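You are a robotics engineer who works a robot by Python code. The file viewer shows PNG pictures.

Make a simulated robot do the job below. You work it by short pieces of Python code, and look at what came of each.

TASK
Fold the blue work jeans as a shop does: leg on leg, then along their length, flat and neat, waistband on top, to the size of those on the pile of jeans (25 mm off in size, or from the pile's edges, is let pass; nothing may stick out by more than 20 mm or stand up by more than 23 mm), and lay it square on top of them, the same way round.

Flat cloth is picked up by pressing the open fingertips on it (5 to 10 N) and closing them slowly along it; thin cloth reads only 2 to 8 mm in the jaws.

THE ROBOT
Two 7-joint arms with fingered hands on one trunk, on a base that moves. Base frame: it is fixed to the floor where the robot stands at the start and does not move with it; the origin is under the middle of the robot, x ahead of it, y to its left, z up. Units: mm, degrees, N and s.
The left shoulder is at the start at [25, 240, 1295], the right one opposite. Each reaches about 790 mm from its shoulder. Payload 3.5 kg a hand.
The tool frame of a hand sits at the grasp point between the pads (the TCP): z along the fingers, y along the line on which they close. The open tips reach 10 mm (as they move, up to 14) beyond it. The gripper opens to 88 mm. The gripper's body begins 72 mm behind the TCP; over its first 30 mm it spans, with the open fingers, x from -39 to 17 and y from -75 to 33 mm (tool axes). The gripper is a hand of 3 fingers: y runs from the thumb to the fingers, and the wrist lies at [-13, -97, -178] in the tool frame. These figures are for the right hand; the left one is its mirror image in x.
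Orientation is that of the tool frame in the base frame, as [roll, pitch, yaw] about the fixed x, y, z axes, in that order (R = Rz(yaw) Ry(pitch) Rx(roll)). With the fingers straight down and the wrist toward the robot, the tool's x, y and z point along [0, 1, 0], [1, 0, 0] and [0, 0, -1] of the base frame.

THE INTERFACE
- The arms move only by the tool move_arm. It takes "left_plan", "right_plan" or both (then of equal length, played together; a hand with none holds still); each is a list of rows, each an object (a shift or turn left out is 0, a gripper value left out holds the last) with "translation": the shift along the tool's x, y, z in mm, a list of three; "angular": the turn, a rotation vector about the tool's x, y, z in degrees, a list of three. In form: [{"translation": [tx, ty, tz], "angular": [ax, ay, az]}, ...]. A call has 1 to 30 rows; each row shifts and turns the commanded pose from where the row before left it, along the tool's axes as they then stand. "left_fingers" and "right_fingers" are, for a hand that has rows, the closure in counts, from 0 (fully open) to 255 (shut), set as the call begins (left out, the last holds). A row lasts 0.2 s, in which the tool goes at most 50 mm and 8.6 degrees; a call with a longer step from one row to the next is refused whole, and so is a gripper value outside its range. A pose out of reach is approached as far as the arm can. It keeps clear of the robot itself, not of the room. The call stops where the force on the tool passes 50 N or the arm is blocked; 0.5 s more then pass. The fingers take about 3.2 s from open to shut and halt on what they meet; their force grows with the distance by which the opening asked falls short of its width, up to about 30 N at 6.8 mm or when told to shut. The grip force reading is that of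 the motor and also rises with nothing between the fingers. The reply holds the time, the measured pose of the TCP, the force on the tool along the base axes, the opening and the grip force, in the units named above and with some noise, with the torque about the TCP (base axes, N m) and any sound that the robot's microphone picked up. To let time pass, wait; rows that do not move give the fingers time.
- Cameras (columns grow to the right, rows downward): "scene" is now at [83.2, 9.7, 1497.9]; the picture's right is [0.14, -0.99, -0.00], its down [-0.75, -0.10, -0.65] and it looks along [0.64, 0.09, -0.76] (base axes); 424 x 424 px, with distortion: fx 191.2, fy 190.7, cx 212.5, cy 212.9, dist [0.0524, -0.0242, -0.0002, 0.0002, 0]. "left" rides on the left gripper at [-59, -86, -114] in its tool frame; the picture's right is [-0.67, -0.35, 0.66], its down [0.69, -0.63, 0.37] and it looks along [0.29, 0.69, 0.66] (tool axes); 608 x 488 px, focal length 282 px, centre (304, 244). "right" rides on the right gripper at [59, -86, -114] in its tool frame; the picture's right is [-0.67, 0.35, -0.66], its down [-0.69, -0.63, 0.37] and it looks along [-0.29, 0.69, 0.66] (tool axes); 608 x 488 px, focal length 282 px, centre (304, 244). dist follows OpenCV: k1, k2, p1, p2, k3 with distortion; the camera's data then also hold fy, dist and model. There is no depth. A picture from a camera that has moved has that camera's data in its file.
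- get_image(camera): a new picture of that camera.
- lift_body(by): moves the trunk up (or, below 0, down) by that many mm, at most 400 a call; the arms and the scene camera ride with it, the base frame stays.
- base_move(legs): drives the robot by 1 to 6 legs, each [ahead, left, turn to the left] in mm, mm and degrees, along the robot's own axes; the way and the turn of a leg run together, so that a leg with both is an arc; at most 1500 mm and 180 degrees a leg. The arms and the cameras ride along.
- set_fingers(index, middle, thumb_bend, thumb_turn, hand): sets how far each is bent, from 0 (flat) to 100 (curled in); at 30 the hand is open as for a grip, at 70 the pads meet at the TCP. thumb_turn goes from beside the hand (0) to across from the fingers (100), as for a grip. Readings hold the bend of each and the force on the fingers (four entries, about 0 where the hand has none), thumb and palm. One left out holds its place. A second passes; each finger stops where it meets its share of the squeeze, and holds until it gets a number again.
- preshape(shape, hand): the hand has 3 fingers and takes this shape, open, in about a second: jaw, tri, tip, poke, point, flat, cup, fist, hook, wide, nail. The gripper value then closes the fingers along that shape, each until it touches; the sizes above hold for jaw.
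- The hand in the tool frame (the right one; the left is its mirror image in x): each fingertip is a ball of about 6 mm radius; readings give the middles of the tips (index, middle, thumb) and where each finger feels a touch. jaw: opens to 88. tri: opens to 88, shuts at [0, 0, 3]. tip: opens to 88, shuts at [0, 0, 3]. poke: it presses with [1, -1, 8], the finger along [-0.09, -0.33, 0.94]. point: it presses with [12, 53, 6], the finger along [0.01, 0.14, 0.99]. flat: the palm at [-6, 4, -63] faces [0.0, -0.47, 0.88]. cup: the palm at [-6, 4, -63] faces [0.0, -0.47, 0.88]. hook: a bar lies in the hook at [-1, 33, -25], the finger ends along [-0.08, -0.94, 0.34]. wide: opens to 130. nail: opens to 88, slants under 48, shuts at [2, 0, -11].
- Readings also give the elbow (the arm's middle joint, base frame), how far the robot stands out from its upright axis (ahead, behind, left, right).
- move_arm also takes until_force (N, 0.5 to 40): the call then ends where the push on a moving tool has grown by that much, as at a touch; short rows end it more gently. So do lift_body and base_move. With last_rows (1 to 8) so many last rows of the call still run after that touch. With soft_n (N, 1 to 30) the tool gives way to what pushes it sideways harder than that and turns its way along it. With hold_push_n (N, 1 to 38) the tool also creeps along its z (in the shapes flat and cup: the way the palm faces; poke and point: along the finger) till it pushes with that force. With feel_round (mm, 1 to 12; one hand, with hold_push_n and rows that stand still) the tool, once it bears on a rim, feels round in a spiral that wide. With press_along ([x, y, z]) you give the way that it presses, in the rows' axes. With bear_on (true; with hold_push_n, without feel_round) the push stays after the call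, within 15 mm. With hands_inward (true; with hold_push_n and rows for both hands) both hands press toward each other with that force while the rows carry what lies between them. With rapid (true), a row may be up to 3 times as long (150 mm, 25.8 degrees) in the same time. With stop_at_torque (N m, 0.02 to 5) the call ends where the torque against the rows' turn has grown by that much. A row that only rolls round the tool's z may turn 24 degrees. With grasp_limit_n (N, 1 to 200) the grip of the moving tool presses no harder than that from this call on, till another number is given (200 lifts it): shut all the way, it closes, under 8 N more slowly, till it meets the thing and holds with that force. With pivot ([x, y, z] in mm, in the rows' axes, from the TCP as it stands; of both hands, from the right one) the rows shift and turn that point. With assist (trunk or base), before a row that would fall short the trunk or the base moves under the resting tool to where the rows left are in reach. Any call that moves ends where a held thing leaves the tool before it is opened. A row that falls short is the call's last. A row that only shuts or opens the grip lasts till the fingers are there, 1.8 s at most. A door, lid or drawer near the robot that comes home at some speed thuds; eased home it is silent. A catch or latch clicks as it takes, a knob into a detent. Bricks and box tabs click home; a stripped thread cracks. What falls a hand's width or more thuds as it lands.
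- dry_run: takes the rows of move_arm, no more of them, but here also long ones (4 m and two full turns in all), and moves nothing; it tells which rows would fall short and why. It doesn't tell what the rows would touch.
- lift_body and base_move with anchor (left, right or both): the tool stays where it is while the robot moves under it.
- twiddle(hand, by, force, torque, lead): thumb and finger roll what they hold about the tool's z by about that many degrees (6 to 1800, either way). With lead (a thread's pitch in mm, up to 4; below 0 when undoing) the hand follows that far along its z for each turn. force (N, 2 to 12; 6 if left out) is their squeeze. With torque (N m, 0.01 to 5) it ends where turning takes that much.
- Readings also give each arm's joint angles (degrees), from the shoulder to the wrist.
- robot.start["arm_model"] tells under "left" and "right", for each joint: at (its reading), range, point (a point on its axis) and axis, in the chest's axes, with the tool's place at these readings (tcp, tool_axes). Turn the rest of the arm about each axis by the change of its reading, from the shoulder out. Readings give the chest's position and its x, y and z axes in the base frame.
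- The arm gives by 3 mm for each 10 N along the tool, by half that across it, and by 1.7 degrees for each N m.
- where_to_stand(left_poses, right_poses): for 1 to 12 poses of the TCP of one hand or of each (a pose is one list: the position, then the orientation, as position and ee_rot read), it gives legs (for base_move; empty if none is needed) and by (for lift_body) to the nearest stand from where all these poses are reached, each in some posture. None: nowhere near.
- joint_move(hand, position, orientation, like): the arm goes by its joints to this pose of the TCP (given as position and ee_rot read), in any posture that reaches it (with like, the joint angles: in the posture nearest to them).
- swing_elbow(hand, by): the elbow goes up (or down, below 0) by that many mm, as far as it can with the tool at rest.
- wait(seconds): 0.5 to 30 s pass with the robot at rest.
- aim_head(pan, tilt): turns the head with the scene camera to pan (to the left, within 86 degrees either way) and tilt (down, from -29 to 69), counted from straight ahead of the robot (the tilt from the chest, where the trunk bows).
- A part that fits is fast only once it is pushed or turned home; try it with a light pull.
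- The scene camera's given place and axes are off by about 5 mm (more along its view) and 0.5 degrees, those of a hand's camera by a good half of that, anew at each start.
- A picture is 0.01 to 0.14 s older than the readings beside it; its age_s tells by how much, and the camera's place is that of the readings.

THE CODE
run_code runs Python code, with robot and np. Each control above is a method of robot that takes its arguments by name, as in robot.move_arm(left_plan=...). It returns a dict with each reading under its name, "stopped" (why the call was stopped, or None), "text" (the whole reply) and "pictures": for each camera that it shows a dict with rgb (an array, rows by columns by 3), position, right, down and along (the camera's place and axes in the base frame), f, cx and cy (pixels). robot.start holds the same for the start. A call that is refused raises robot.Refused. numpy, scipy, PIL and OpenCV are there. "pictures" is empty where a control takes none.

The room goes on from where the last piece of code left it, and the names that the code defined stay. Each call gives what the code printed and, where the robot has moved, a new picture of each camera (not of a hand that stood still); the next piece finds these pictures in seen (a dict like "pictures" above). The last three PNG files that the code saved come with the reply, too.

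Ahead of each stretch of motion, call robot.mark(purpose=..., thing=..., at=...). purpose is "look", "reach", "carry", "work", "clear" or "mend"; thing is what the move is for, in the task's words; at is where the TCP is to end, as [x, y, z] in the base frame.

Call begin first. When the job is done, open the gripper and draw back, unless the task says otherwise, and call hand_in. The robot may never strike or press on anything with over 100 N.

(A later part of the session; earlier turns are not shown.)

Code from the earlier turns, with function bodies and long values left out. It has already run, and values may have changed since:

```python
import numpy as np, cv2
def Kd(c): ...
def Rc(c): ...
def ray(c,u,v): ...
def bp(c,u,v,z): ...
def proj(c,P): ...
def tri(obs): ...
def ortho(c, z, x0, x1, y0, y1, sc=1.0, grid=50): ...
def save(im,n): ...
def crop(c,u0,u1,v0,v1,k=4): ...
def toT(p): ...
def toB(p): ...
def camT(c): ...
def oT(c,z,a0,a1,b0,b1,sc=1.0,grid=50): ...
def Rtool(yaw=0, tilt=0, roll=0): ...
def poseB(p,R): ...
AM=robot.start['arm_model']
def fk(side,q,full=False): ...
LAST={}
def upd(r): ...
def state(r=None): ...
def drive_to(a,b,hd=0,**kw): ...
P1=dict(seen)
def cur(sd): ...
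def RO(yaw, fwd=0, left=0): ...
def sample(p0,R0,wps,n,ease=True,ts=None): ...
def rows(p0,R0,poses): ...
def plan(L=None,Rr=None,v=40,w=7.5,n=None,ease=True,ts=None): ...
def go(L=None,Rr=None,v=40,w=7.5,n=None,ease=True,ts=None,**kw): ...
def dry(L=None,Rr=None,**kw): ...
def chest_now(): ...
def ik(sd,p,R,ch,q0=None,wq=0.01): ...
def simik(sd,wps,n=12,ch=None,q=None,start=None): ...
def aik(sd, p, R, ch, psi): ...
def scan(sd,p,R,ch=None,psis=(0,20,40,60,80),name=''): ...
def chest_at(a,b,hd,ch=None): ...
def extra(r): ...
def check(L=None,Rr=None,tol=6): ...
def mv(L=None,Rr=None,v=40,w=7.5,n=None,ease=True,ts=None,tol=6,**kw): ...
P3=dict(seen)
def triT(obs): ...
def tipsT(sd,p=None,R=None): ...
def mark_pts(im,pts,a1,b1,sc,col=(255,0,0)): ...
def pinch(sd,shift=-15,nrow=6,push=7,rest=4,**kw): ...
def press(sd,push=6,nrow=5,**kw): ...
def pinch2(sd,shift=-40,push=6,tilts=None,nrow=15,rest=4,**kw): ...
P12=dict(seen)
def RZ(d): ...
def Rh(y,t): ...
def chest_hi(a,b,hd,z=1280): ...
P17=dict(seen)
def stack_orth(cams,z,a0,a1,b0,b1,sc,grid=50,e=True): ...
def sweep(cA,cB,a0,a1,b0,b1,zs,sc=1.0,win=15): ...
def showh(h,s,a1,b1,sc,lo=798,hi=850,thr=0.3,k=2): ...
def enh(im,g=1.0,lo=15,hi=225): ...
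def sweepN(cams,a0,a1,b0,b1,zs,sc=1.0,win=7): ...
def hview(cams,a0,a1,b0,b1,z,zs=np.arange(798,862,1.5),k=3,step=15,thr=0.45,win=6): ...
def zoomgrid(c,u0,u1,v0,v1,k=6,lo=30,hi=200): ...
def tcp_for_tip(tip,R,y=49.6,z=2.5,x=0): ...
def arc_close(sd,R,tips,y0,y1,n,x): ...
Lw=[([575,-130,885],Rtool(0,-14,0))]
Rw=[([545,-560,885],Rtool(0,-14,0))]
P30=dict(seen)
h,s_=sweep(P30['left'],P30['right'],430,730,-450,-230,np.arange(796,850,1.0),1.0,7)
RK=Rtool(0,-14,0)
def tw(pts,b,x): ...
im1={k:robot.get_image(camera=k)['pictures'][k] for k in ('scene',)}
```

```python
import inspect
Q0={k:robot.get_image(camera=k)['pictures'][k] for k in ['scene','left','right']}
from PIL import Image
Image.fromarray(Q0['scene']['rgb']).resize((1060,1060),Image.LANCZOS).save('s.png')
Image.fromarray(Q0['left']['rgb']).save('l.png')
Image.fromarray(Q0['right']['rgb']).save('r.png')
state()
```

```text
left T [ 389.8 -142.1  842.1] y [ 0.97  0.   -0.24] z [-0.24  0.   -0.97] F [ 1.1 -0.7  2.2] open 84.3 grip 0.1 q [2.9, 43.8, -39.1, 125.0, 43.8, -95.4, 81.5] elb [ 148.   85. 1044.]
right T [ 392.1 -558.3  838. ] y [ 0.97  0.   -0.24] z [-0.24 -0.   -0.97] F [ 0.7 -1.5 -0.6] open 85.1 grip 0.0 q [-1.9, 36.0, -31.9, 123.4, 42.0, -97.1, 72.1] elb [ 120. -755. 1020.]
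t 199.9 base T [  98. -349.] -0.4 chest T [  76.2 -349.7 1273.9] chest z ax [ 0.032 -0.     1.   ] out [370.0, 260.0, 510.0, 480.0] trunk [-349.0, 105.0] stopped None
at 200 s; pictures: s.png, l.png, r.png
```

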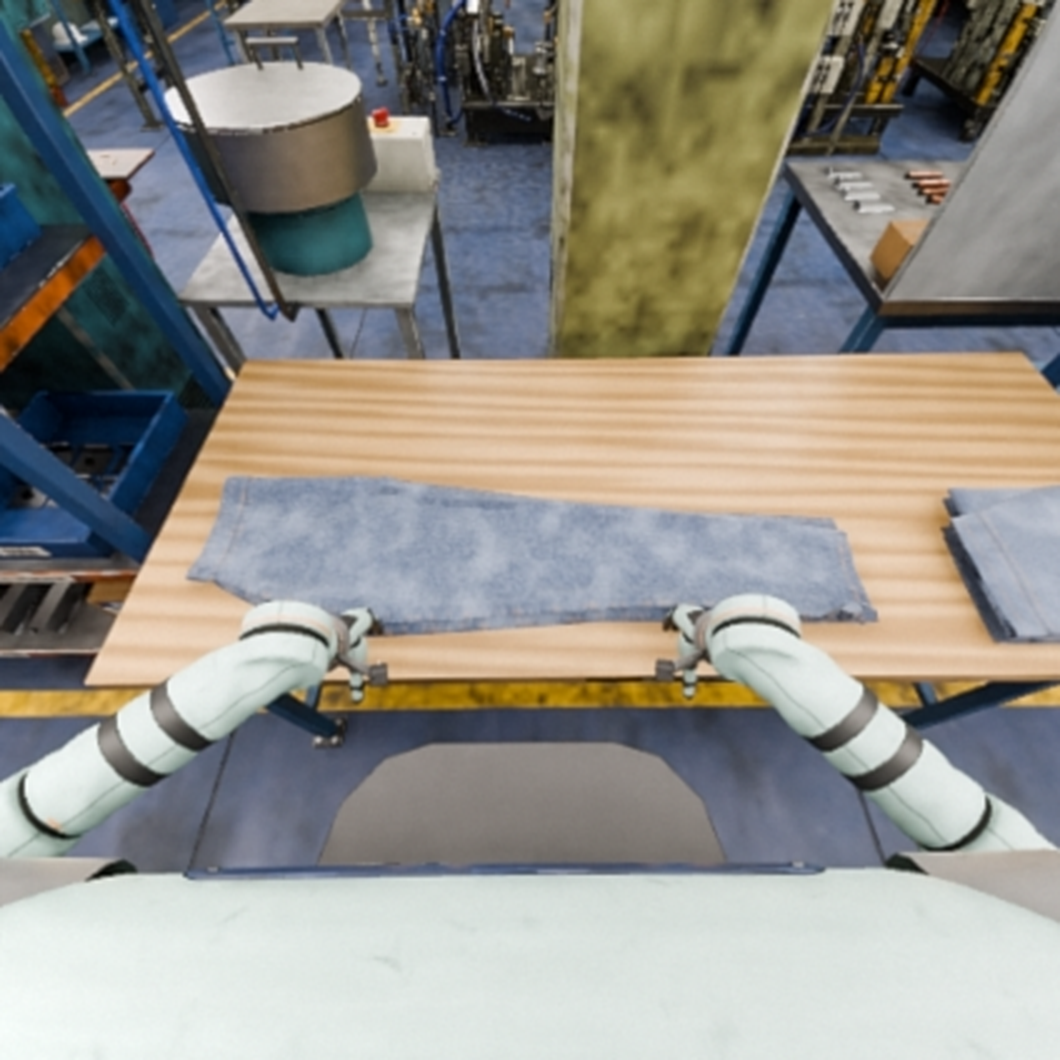

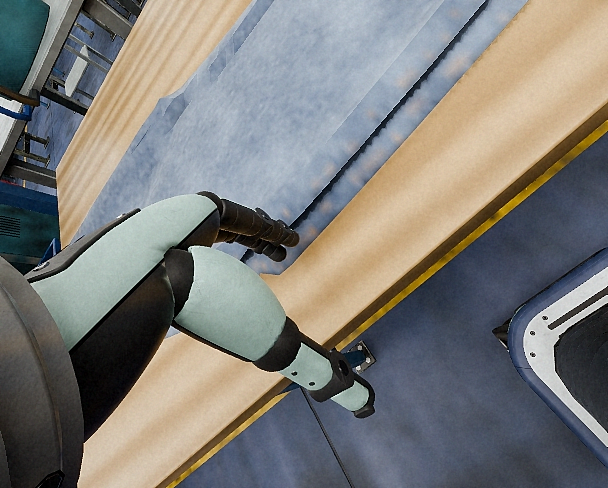

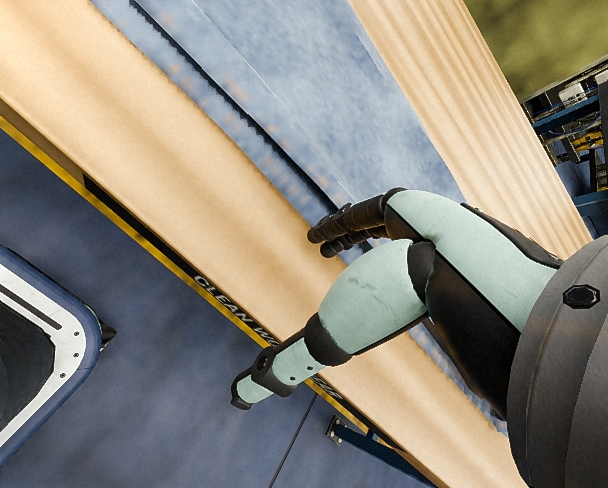

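```python
im=oT(Q0['scene'],808,330,900,-1400,260,0.9,50); save(enh(im),'a.png')
ims=[]
for P in (P1,P3,P12,P17):
    c=P['right']; print(np.round(toT(c['position'])))
    ims.append(enh(c['rgb']))
save(np.vstack([np.hstack(ims[:2]),np.hstack(ims[2:])]),'b.png')
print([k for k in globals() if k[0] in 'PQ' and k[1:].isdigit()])
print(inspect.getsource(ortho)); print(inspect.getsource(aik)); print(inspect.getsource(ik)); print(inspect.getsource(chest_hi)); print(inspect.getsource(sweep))
```

```text
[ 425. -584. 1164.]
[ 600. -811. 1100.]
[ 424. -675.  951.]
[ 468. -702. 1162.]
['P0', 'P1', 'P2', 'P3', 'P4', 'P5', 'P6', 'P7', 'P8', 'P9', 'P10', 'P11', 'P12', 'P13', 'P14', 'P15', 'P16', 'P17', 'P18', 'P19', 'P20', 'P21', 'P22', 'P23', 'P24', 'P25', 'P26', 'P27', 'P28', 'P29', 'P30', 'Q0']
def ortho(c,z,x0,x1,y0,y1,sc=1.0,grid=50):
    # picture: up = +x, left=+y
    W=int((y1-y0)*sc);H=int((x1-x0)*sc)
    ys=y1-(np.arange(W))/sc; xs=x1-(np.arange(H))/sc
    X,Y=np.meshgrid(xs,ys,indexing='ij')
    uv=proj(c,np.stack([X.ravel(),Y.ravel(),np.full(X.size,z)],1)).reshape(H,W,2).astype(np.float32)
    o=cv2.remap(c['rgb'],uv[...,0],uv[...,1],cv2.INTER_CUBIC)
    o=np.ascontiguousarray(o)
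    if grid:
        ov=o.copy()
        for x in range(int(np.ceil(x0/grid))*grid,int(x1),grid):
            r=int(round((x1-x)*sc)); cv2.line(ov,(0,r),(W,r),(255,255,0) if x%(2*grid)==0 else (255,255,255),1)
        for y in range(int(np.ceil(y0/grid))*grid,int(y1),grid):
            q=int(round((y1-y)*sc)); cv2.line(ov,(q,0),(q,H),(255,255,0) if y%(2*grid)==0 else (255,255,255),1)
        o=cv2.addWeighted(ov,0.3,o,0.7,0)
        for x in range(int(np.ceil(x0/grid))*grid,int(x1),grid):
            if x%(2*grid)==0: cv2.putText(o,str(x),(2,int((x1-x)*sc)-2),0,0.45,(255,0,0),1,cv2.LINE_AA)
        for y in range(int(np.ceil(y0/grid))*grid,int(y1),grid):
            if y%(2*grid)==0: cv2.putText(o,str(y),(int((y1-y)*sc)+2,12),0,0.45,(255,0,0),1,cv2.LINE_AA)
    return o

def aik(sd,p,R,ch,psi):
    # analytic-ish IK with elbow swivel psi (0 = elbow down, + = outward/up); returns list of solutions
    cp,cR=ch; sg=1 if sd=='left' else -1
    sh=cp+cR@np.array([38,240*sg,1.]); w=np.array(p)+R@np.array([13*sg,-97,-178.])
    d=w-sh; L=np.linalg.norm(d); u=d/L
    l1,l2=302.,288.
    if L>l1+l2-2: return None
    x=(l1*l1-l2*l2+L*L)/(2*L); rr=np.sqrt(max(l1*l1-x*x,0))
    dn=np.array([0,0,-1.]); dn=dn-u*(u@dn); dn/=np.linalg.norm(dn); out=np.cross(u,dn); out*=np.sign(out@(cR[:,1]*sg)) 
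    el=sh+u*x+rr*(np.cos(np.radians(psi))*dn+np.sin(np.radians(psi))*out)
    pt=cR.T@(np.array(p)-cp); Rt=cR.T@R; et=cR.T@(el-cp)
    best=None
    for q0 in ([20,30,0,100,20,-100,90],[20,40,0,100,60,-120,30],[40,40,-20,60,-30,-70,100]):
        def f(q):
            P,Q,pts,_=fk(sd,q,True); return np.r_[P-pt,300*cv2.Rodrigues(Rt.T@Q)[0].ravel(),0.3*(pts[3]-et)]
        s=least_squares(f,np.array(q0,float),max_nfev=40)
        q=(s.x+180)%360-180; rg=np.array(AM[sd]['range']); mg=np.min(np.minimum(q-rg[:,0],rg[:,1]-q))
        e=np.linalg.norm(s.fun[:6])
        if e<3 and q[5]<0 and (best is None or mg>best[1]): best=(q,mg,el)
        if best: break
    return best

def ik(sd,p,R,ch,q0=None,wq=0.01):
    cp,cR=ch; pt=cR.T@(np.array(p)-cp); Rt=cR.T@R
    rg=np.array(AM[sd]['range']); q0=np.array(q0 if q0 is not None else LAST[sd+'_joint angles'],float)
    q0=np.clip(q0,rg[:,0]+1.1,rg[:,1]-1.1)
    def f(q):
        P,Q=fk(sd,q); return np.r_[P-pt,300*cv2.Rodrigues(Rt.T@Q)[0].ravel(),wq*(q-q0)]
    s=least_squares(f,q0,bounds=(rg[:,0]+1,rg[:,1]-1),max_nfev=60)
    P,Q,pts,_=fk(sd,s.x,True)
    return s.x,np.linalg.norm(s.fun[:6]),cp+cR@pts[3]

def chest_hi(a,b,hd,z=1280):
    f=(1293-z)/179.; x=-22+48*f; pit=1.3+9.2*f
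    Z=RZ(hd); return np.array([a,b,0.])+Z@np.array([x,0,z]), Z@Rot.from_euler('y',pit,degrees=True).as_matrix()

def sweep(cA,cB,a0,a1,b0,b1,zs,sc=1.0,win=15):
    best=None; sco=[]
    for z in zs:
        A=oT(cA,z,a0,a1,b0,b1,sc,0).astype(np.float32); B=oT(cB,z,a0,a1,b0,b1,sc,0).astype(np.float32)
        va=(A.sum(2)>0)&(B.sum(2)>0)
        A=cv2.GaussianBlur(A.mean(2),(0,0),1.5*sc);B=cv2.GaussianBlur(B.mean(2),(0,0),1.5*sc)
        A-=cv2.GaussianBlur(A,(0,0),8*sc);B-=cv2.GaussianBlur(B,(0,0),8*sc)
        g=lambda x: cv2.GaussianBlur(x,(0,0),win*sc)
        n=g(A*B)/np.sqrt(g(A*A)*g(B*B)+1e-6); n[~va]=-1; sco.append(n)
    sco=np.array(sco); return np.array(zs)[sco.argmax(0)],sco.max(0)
at 200 s; pictures: a.png, b.png
```

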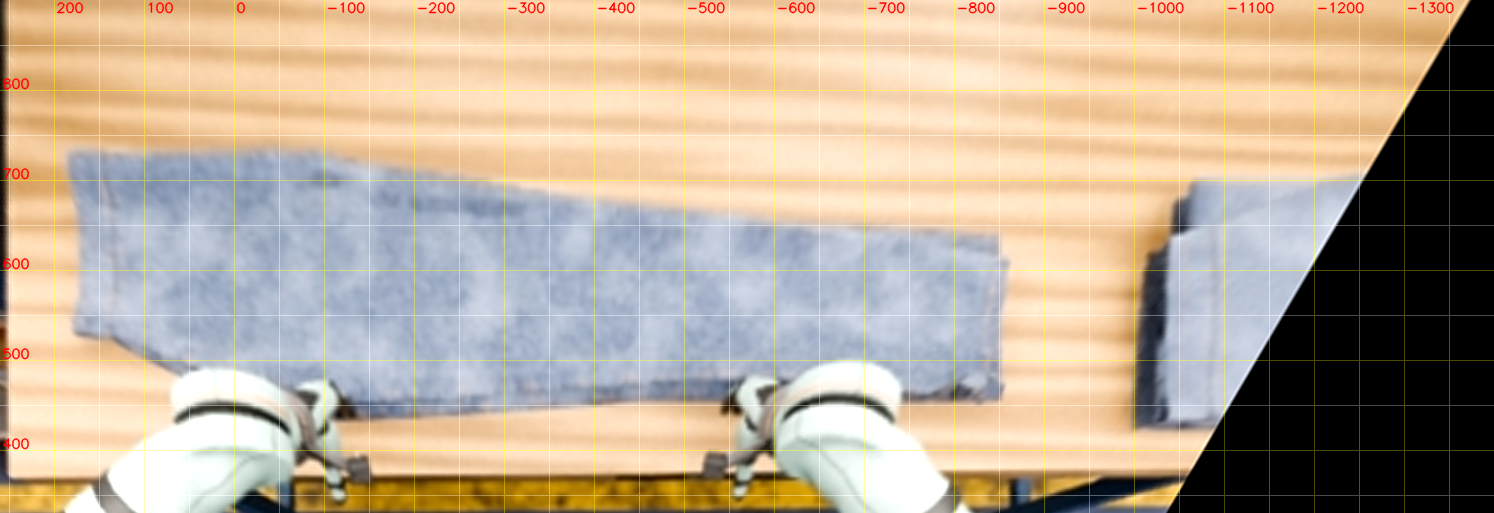

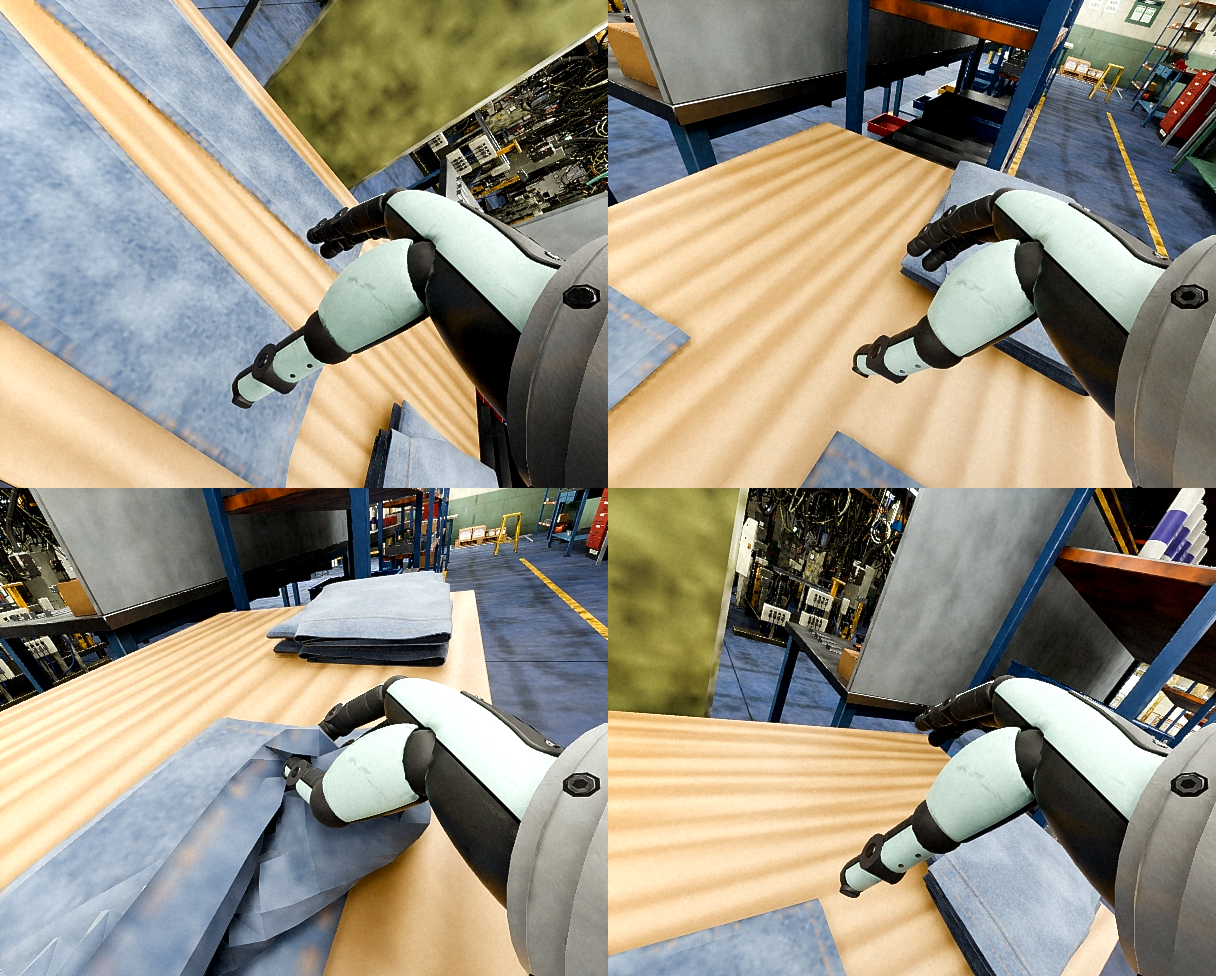

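```python
def big(c,u0,v0,u1,v1,s=5,g=0.6):
    im=c['rgb'][v0:v1,u0:u1].astype(float)/255
    im=(im**g*255).astype(np.uint8)
    return cv2.resize(im,None,fx=s,fy=s,interpolation=cv2.INTER_CUBIC)
save(big(P12['right'],250,70,470,190,6),'a.png')
for k in ['P13','P14','P15','P16','P18','P19','P20','P21','P22']:
    P=globals()[k]
    if 'right' in P:
        c=P['right']; uv=proj(camT(c),np.array([[550,-1000,830],[550,-1350,860.]])); print(k,np.round(toT(c['position'])),np.round(uv).tolist())
for k in ['P0','P1','P2','P3','P4','P5','P6','P7','P8','P9','P10','P11','P12','P17','P23','P24','P25','P26','P27','P28','P29','P30']:
    P=globals()[k]
    for cam in P:
        c=P[cam]
        if cam=='left': continue
        uv=proj(camT(c),np.array([[550,-1000,830],[550,-1350,860.]])); print(k,cam,np.round(toT(c['position'])),np.round(uv).tolist())
```

```text
P13 [ 581. -627. 1049.] [[610.0, 263.0], [552.0, 164.0]]
P14 [ 602. -767. 1066.] [[-10000.0, -10000.0], [-10000.0, -10000.0]]
P15 [ 369. -746.  948.] [[481.0, 149.0], [677.0, 6.0]]
P16 [ 408. -709. 1007.] [[352.0, 308.0], [461.0, 278.0]]
P18 [ 531. -604.  984.] [[-10000.0, -10000.0], [-10000.0, -10000.0]]
P19 [ 353. -545.  939.] [[-10000.0, -10000.0], [-10000.0, -10000.0]]
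P20 [ 487. -807. 1055.] [[-10000.0, -10000.0], [-10000.0, -10000.0]]
P21 [ 384. -769.  999.] [[419.0, 493.0], [-10000.0, -10000.0]]
P22 [ 342. -793.  931.] [[520.0, 529.0], [-10000.0, -10000.0]]
P0 scene [  84.   -6. 1498.] [[439.0, 221.0], [510.0, 213.0]]
P0 right [ 249. -276. 1163.] [[452.0, 363.0], [523.0, 407.0]]
P1 scene [ 191. -424. 1508.] [[242.0, 223.0], [281.0, 189.0]]
P1 right [ 425. -584. 1164.] [[372.0, 465.0], [504.0, 561.0]]
P2 scene [ 280. -365. 1293.] [[448.0, 195.0], [-10000.0, -10000.0]]
P2 right [ 437. -587.  973.] [[510.0, 431.0], [634.0, 515.0]]
P3 scene [ 285. -365. 1291.] [[449.0, 196.0], [-10000.0, -10000.0]]
P3 right [ 600. -811. 1100.] [[373.0, 344.0], [422.0, 186.0]]
P4 scene [ 232. -421. 1291.] [[-10000.0, -10000.0], [-10000.0, -10000.0]]
P4 right [ 989. -727.  990.] [[-10000.0, -10000.0], [622.0, 281.0]]
P5 scene [ 231. -421. 1291.] [[-10000.0, -10000.0], [-10000.0, -10000.0]]
P5 right [ 987. -725.  936.] [[-10000.0, -10000.0], [662.0, 248.0]]
P6 scene [ 230. -420. 1291.] [[-10000.0, -10000.0], [-10000.0, -10000.0]]
P6 right [ 986. -714.  936.] [[-10000.0, -10000.0], [655.0, 241.0]]
P7 scene [ 232. -421. 1291.] [[-10000.0, -10000.0], [-10000.0, -10000.0]]
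P7 right [ 989. -706.  957.] [[698.0, 458.0], [615.0, 261.0]]
P8 scene [ 231. -421. 1291.] [[-10000.0, -10000.0], [-10000.0, -10000.0]]
P8 right [ 986. -664.  931.] [[675.0, 389.0], [592.0, 231.0]]
P9 scene [ 232. -420. 1291.] [[-10000.0, -10000.0], [-10000.0, -10000.0]]
P9 right [ 986. -662.  929.] [[675.0, 389.0], [592.0, 231.0]]
P10 scene [ 272. -336. 1303.] [[516.0, 224.0], [-10000.0, -10000.0]]
P10 right [ 674. -554. 1052.] [[584.0, 282.0], [556.0, 191.0]]
P11 scene [ 216. -353. 1303.] [[426.0, 206.0], [-10000.0, -10000.0]]
P11 right [ 622. -656. 1115.] [[511.0, 320.0], [504.0, 199.0]]
P12 scene [ 213. -353. 1303.] [[426.0, 206.0], [-10000.0, -10000.0]]
P12 right [ 424. -675.  951.] [[332.0, 162.0], [385.0, 85.0]]
P17 scene [ 178. -351. 1470.] [[385.0, 223.0], [482.0, 218.0]]
P17 right [ 468. -702. 1162.] [[333.0, 428.0], [448.0, 356.0]]
P23 scene [ 176. -350. 1470.] [[384.0, 223.0], [482.0, 218.0]]
P23 right [ 343. -794.  959.] [[480.0, 526.0], [-10000.0, -10000.0]]
P24 scene [ 177. -350. 1470.] [[384.0, 223.0], [482.0, 218.0]]
P24 right [ 344. -791.  950.] [[490.0, 526.0], [-10000.0, -10000.0]]
P25 scene [ 177. -350. 1470.] [[384.0, 223.0], [482.0, 218.0]]
P25 right [ 337. -829.  986.] [[427.0, 464.0], [-10000.0, -10000.0]]
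P26 scene [ 177. -350. 1470.] [[384.0, 223.0], [482.0, 218.0]]
P26 right [ 376. -815.  979.] [[364.0, 450.0], [-10000.0, -10000.0]]
P27 scene [ 180. -350. 1469.] [[385.0, 223.0], [483.0, 218.0]]
P27 right [ 541. -789. 1049.] [[-10000.0, -10000.0], [-10000.0, -10000.0]]
P28 scene [ 180. -350. 1470.] [[385.0, 223.0], [483.0, 219.0]]
P28 right [ 624. -785. 1084.] [[-10000.0, -10000.0], [-10000.0, -10000.0]]
P29 scene [ 176. -349. 1470.] [[384.0, 223.0], [482.0, 218.0]]
P29 right [ 347. -789.  878.] [[387.0, 382.0], [568.0, 517.0]]
P30 scene [ 179. -350. 1469.] [[385.0, 223.0], [483.0, 218.0]]
P30 right [ 489. -500. 1017.] [[531.0, 540.0], [-10000.0, -10000.0]]
at 200 s; pictures: a.png
```

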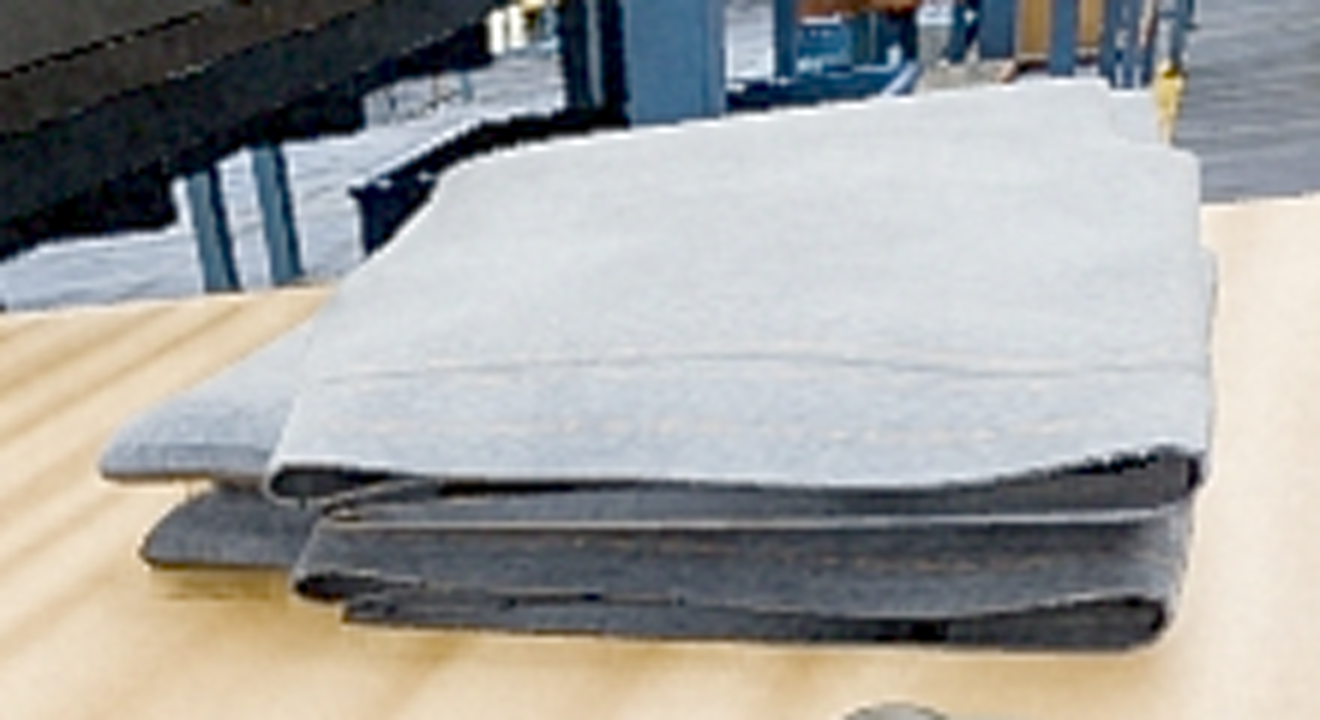

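```python
print(LAST['right_fingertips'],LAST['left_fingertips'])
for sd in ('right',):
    print(AM[sd]['range'])
    P,Q,pts,axs=fk(sd,LAST[sd+'_joint angles'],True)
    print('q7 axis in tool',np.round(Q.T@axs[-1],2), 'pts in tool',[np.round(Q.T@(p-P)) for p in pts[-3:]])
ch=chest_hi(150,-810,0,1274)
for sd,a,yaw in (('left',590,-90),('right',500,90),('left',500,-90),('right',590,90)):
    for z in (815,1050):
        scan(sd,[a,-810,z],Rtool(yaw),ch,psis=(20,40,60))
```

```text
[[5.6, 49.7, 1.9], [-9.1, 49.6, 2.9], [0.2, -51.5, 0.2]] [[-3.8, 49.3, 2.3], [9.5, 49.7, 3.6], [0.3, -50.2, 1.4]]
[[-66.0, 170.0], [-23.0, 147.0], [-147.0, 147.0], [2.0, 144.0], [-164.0, 164.0], [-164.0, 164.0], [-172.0, 172.0]]
q7 axis in tool [-0.   0.6  0.8] pts in tool [array([-143., -228., -117.]), array([ -13.,  -97., -178.]), array([ -13.,  -64., -134.])]
 left [590, -810, 815]
   psi 20 (array([ 32,   3, -23,  64,  74, -86, -42]), 26, array([ 348, -584, 1029]))
   psi 40 (array([ 37,  12, -39,  65,  84, -75, -39]), 34, array([ 371, -552, 1048]))
   psi 60 (array([ 44,  19, -56,  65,  94, -63, -39]), 41, array([ 396, -531, 1076]))
 left [590, -810, 1050]
   psi 20 (array([  45,    6,  -16,   94,  100, -128,    6]), 28, array([ 399, -578, 1076]))
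   psi 40 (array([  50,   19,  -30,   94,  103, -109,    3]), 41, array([ 420, -526, 1108]))
   psi 60 (array([ 58,  30, -45,  94, 107, -90,  -2]), 49, array([ 438, -488, 1157]))
 right [500, -810, 815]
   psi 20 (array([ 17,   9, -32,  89,  71, -88, -30]), 31, array([  278, -1073,   992]))
   psi 40 (array([ 25,  19, -46,  89,  76, -74, -25]), 42, array([  316, -1116,  1017]))
   psi 60 (array([ 36,  27, -62,  90,  80, -60, -22]), 50, array([  359, -1142,  1055]))
 right [500, -810, 1050]
   psi 20 (array([  34,    7,  -22,  116,  105, -136,   23]), 28, array([  358, -1056,  1037]))
   psi 40 (array([  41,   22,  -33,  116,  102, -112,   18]), 28, array([  389, -1118,  1076]))
   psi 60 (array([ 51,  35, -46, 117, 101, -90,  14]), 27, array([  416, -1162,  1136]))
 left [500, -810, 815]
   psi 20 (array([ 17,   8, -32,  89,  71, -88, -30]), 31, array([ 278, -547,  992]))
   psi 40 (array([ 25,  19, -46,  89,  76, -75, -25]), 41, array([ 316, -504, 1017]))
   psi 60 (array([ 36,  27, -62,  89,  80, -60, -21]), 49, array([ 359, -478, 1055]))
 left [500, -810, 1050]
   psi 20 (array([  35,    7,  -22,  115,  105, -136,   23]), 28, array([ 358, -564, 1037]))
   psi 40 (array([  42,   21,  -33,  116,  102, -112,   18]), 28, array([ 389, -502, 1076]))
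   psi 60 (array([ 52,  34, -46, 116, 101, -90,  14]), 27, array([ 416, -458, 1136]))
 right [590, -810, 815]
   psi 20 (array([ 32,   3, -24,  65,  75, -86, -42]), 26, array([  348, -1036,  1029]))
   psi 40 (array([ 37,  12, -39,  65,  84, -75, -39]), 35, array([  371, -1068,  1048]))
   psi 60 (array([ 44,  19, -56,  65,  94, -63, -39]), 41, array([  396, -1089,  1076]))
 right [590, -810, 1050]
   psi 20 (array([  45,    6,  -16,   94,  100, -128,    6]), 29, array([  399, -1042,  1076]))
   psi 40 (array([  50,   19,  -30,   94,  103, -109,    2]), 42, array([  420, -1094,  1108]))
   psi 60 (array([ 58,  31, -44,  95, 107, -90,  -2]), 49, array([  438, -1132,  1157]))
at 200 s; pictures: none, as the robot has not moved
```

```python
robot.mark(purpose='reach',thing='hems of the blue work jeans',at=[float(x) for x in toB([545,-810,815])])
L=[([410,-160,890],Rtool(-15,-10)),([530,-349+70,950],Rtool(-90))]
Rr=[([405,-540,886],Rtool(15,-10)),([450,-349-70,950],Rtool(90))]
simik('left',L,6); simik('right',Rr,6)
dry(L,Rr)
```

```text
left [ 406. -157.  885.] [  8.  47. -39. 130.  50. -95.  73.] 0.4 [ 174.   97. 1059.]
left [ 426. -175.  906.] [ 14.  49. -39. 128.  57. -88.  58.] 0.8 [ 203.  102. 1073.]
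left [ 448. -196.  924.] [ 21.  49. -40. 124.  67. -82.  40.] 0.9 [ 234.   98. 1084.]
left [ 473. -221.  938.] [ 28.  47. -40. 117.  78. -79.  20.] 1.0 [ 266.   84. 1090.]
left [ 500. -248.  947.] [ 35.  41. -41. 107.  90. -81.   1.] 1.1 [ 300.   56. 1092.]
left [ 530. -279.  950.] [ 42.  34. -41.  93. 101. -86. -18.] 1.2 [ 335.   15. 1096.]
right [ 402. -544.  879.] [  2.  40. -32. 129.  48. -97.  65.] 0.3 [ 141. -769. 1032.]
right [ 412. -526.  902.] [  7.  43. -33. 130.  56. -93.  52.] 0.6 [ 166. -780. 1045.]
right [ 422. -505.  921.] [ 13.  44. -34. 128.  65. -88.  38.] 0.7 [ 194. -784. 1056.]
right [ 432. -480.  936.] [ 19.  43. -35. 125.  76. -86.  22.] 0.8 [ 224. -778. 1063.]
right [ 441. -451.  946.] [ 25.  40. -37. 119.  86. -87.   7.] 0.8 [ 255. -761. 1066.]
right [ 450. -419.  950.] [ 31.  36. -39. 112.  95. -90.  -8.] 0.8 [ 285. -734. 1066.]
16 rows: every row is in reach
left fingertips at the last pose, as now bent (base frame): [[578.0, -222.0, 948.0], [592.0, -220.0, 947.0], [564.0, -123.0, 949.0]]
right fingertips at the last pose, as now bent (base frame): [[508.0, -278.0, 948.0], [521.0, -275.0, 947.0], [531.0, -376.0, 949.0]]
at 200 s; pictures: scene
```

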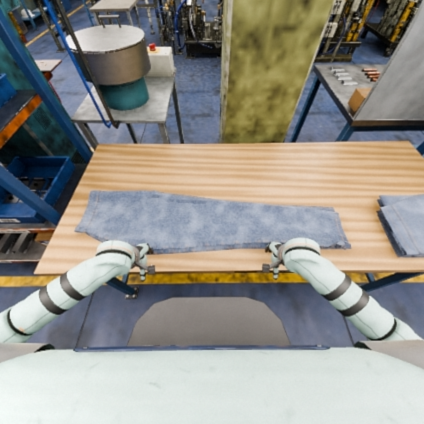

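```python
mv(L,Rr)
r=drive_to(150,-705,0); extra(r); state()
upd(robot.aim_head(pan=-35,tilt=55))
def snap(): return {k:robot.get_image(camera=k)['pictures'][k] for k in ['scene','left','right']}
Q1=snap()
save(np.hstack([enh(Q1['left']['rgb']),enh(Q1['right']['rgb'])]),'a.png')
Image.fromarray(Q1['scene']['rgb']).resize((1060,1060),Image.LANCZOS).save('s.png')
```

```text
left T [ 530.3 -279.7  950.1] y [ 0. -1.  0.] z [-0.01 -0.   -1.  ] F [ 2.  -0.6  0.3] open 84.3 grip 0.0 q [44.5, 37.4, -46.2, 94.1, 103.2, -80.2, -19.1] elb [ 343.   26. 1114.]
right T [ 449.9 -419.4  950.2] y [ 0.01  1.   -0.  ] z [-0. -0. -1.] F [ 0.6 -1.7  0.6] open 85.1 grip 0.2 q [32.9, 38.2, -42.0, 113.0, 94.9, -85.9, -7.0] elb [ 293. -745. 1079.]
t 203.5 base T [  98. -349.] -0.4 chest T [  78.7 -349.7 1274.6] chest z ax [ 0.033 -0.     0.999] out [500.0, 260.0, 450.0, 470.0] trunk [-349.0, 105.0] stopped None
left T [ 584.4 -637.2  950.2] y [ 0.02 -1.    0.  ] z [-0. -0. -1.] F [ 0.  -0.9  0.1] open 84.3 grip 0.0 q [44.4, 37.5, -46.2, 94.2, 103.1, -80.2, -19.0] elb [ 395. -337. 1114.]
right T [ 506.5 -777.5  950.5] y [-0.01  1.   -0.  ] z [ 0. -0. -1.] F [ 0.7 -0.5  0.7] open 85.1 grip 0.0 q [32.9, 38.1, -42.0, 112.9, 94.8, -85.8, -7.0] elb [  353. -1107.  1078.]
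t 206.0 base T [ 150.4 -713.5] 0.5 chest T [ 133.6 -712.1 1274.6] chest z ax [0.033 0.003 1.   ] out [500.0, 260.0, 460.0, 460.0] trunk [-349.0, 105.0] stopped None
at 207 s; pictures: scene, right, left, a.png, s.png
```

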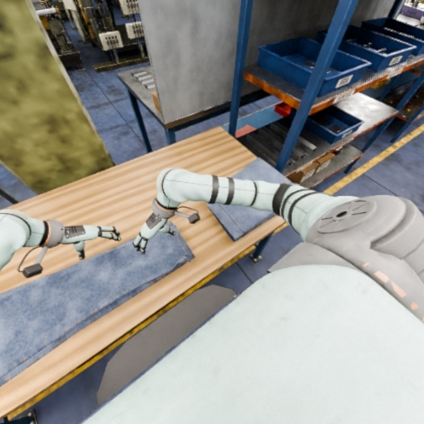

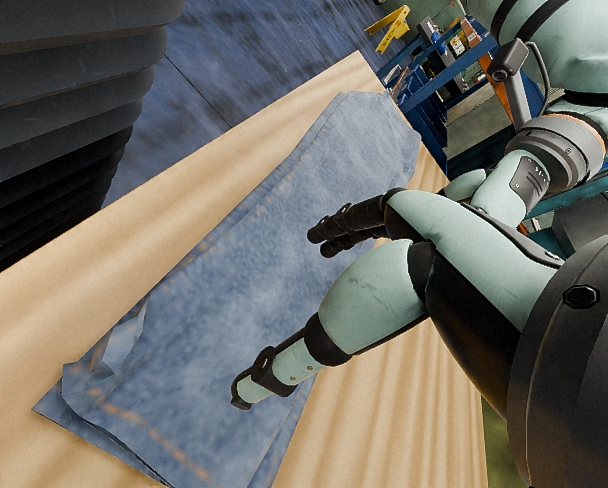

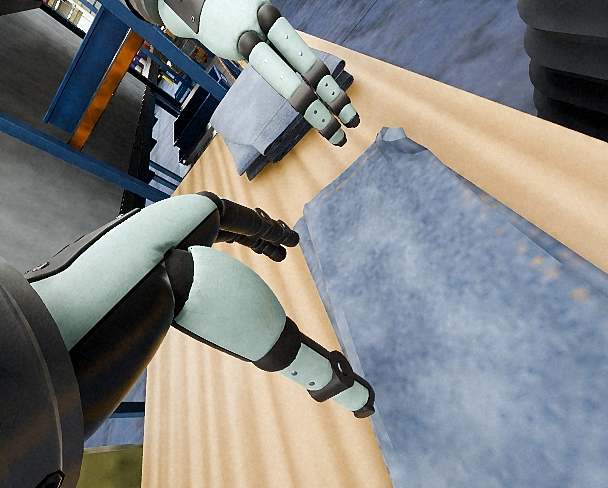

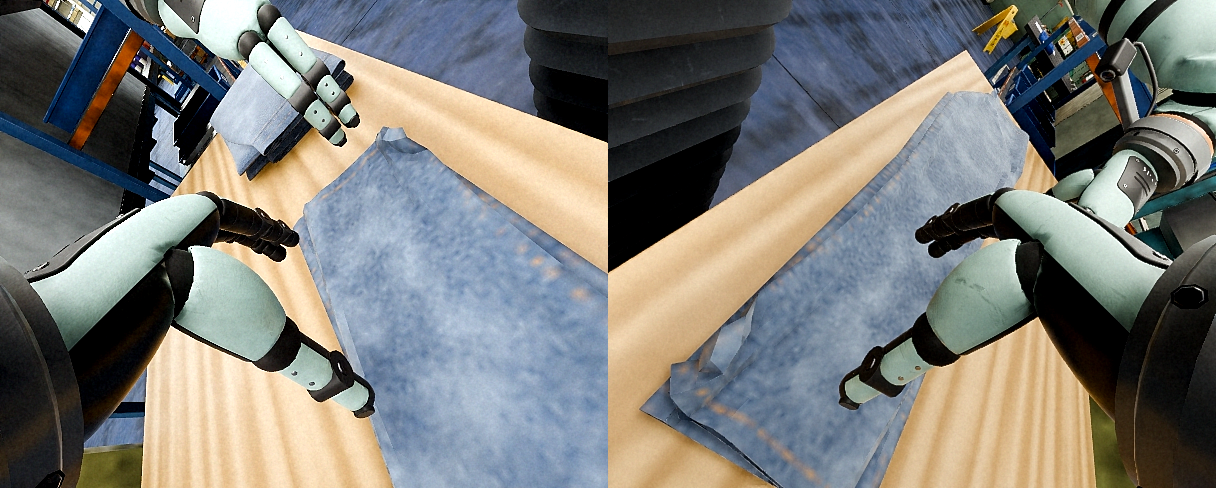

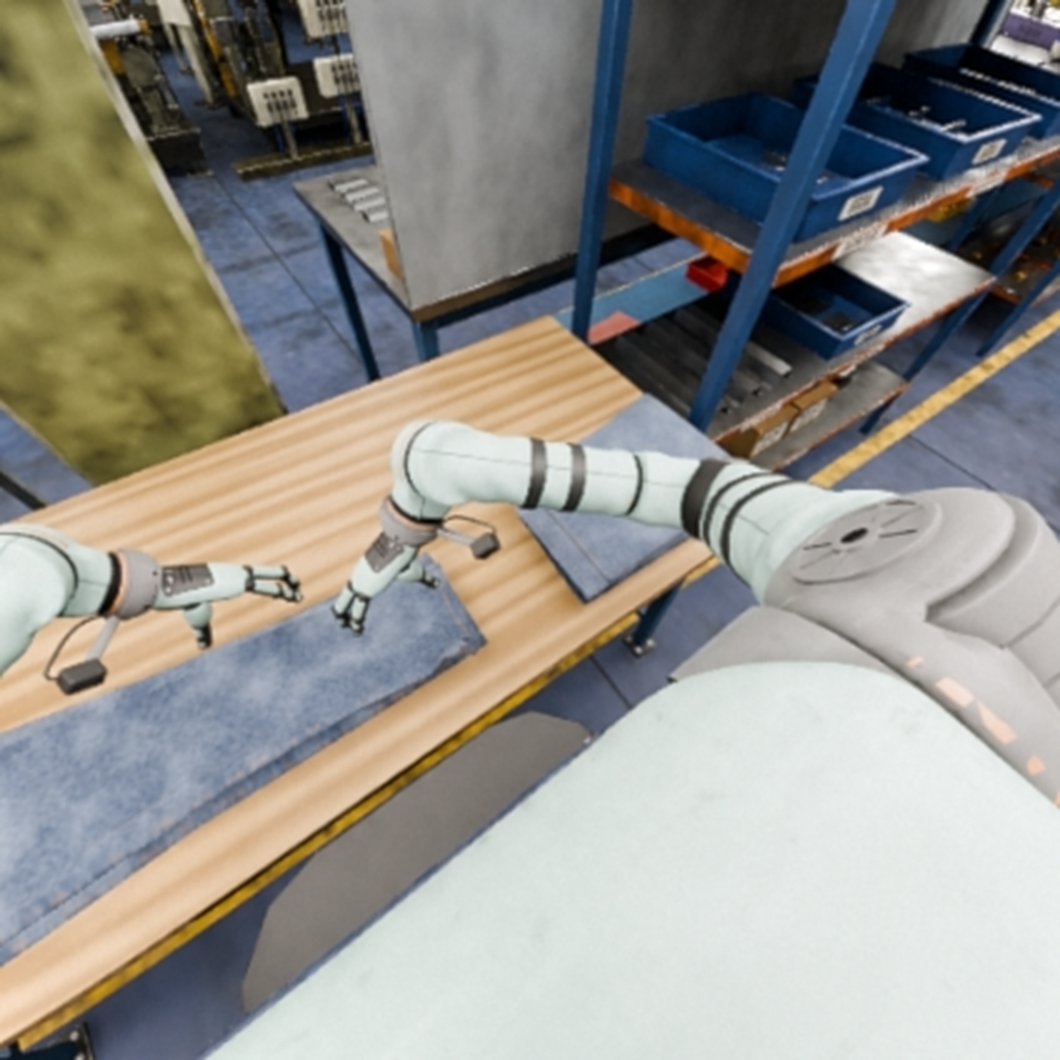

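```python
A=big(Q1['right'],20,280,200,460,5,0.75); B=big(Q1['left'],340,100,520,280,5,0.75)
save(np.hstack([A,B]),'a.png')
save(np.hstack([enh(oT(Q1[k],808,420,680,-900,-650,3,20)) for k in ('right','left')]),'b.png')
ims=[enh(oT(c,859,370,760,-1420,-950,1.3,50)) for c in (Q1['scene'],Q1['left'],P3['right'],P12['right'],P17['right'],P1['scene'])]
save(np.vstack([np.hstack(ims[:3]),np.hstack(ims[3:])]),'c.png')
```

```text
at 207 s; pictures: a.png, b.png, c.png
```

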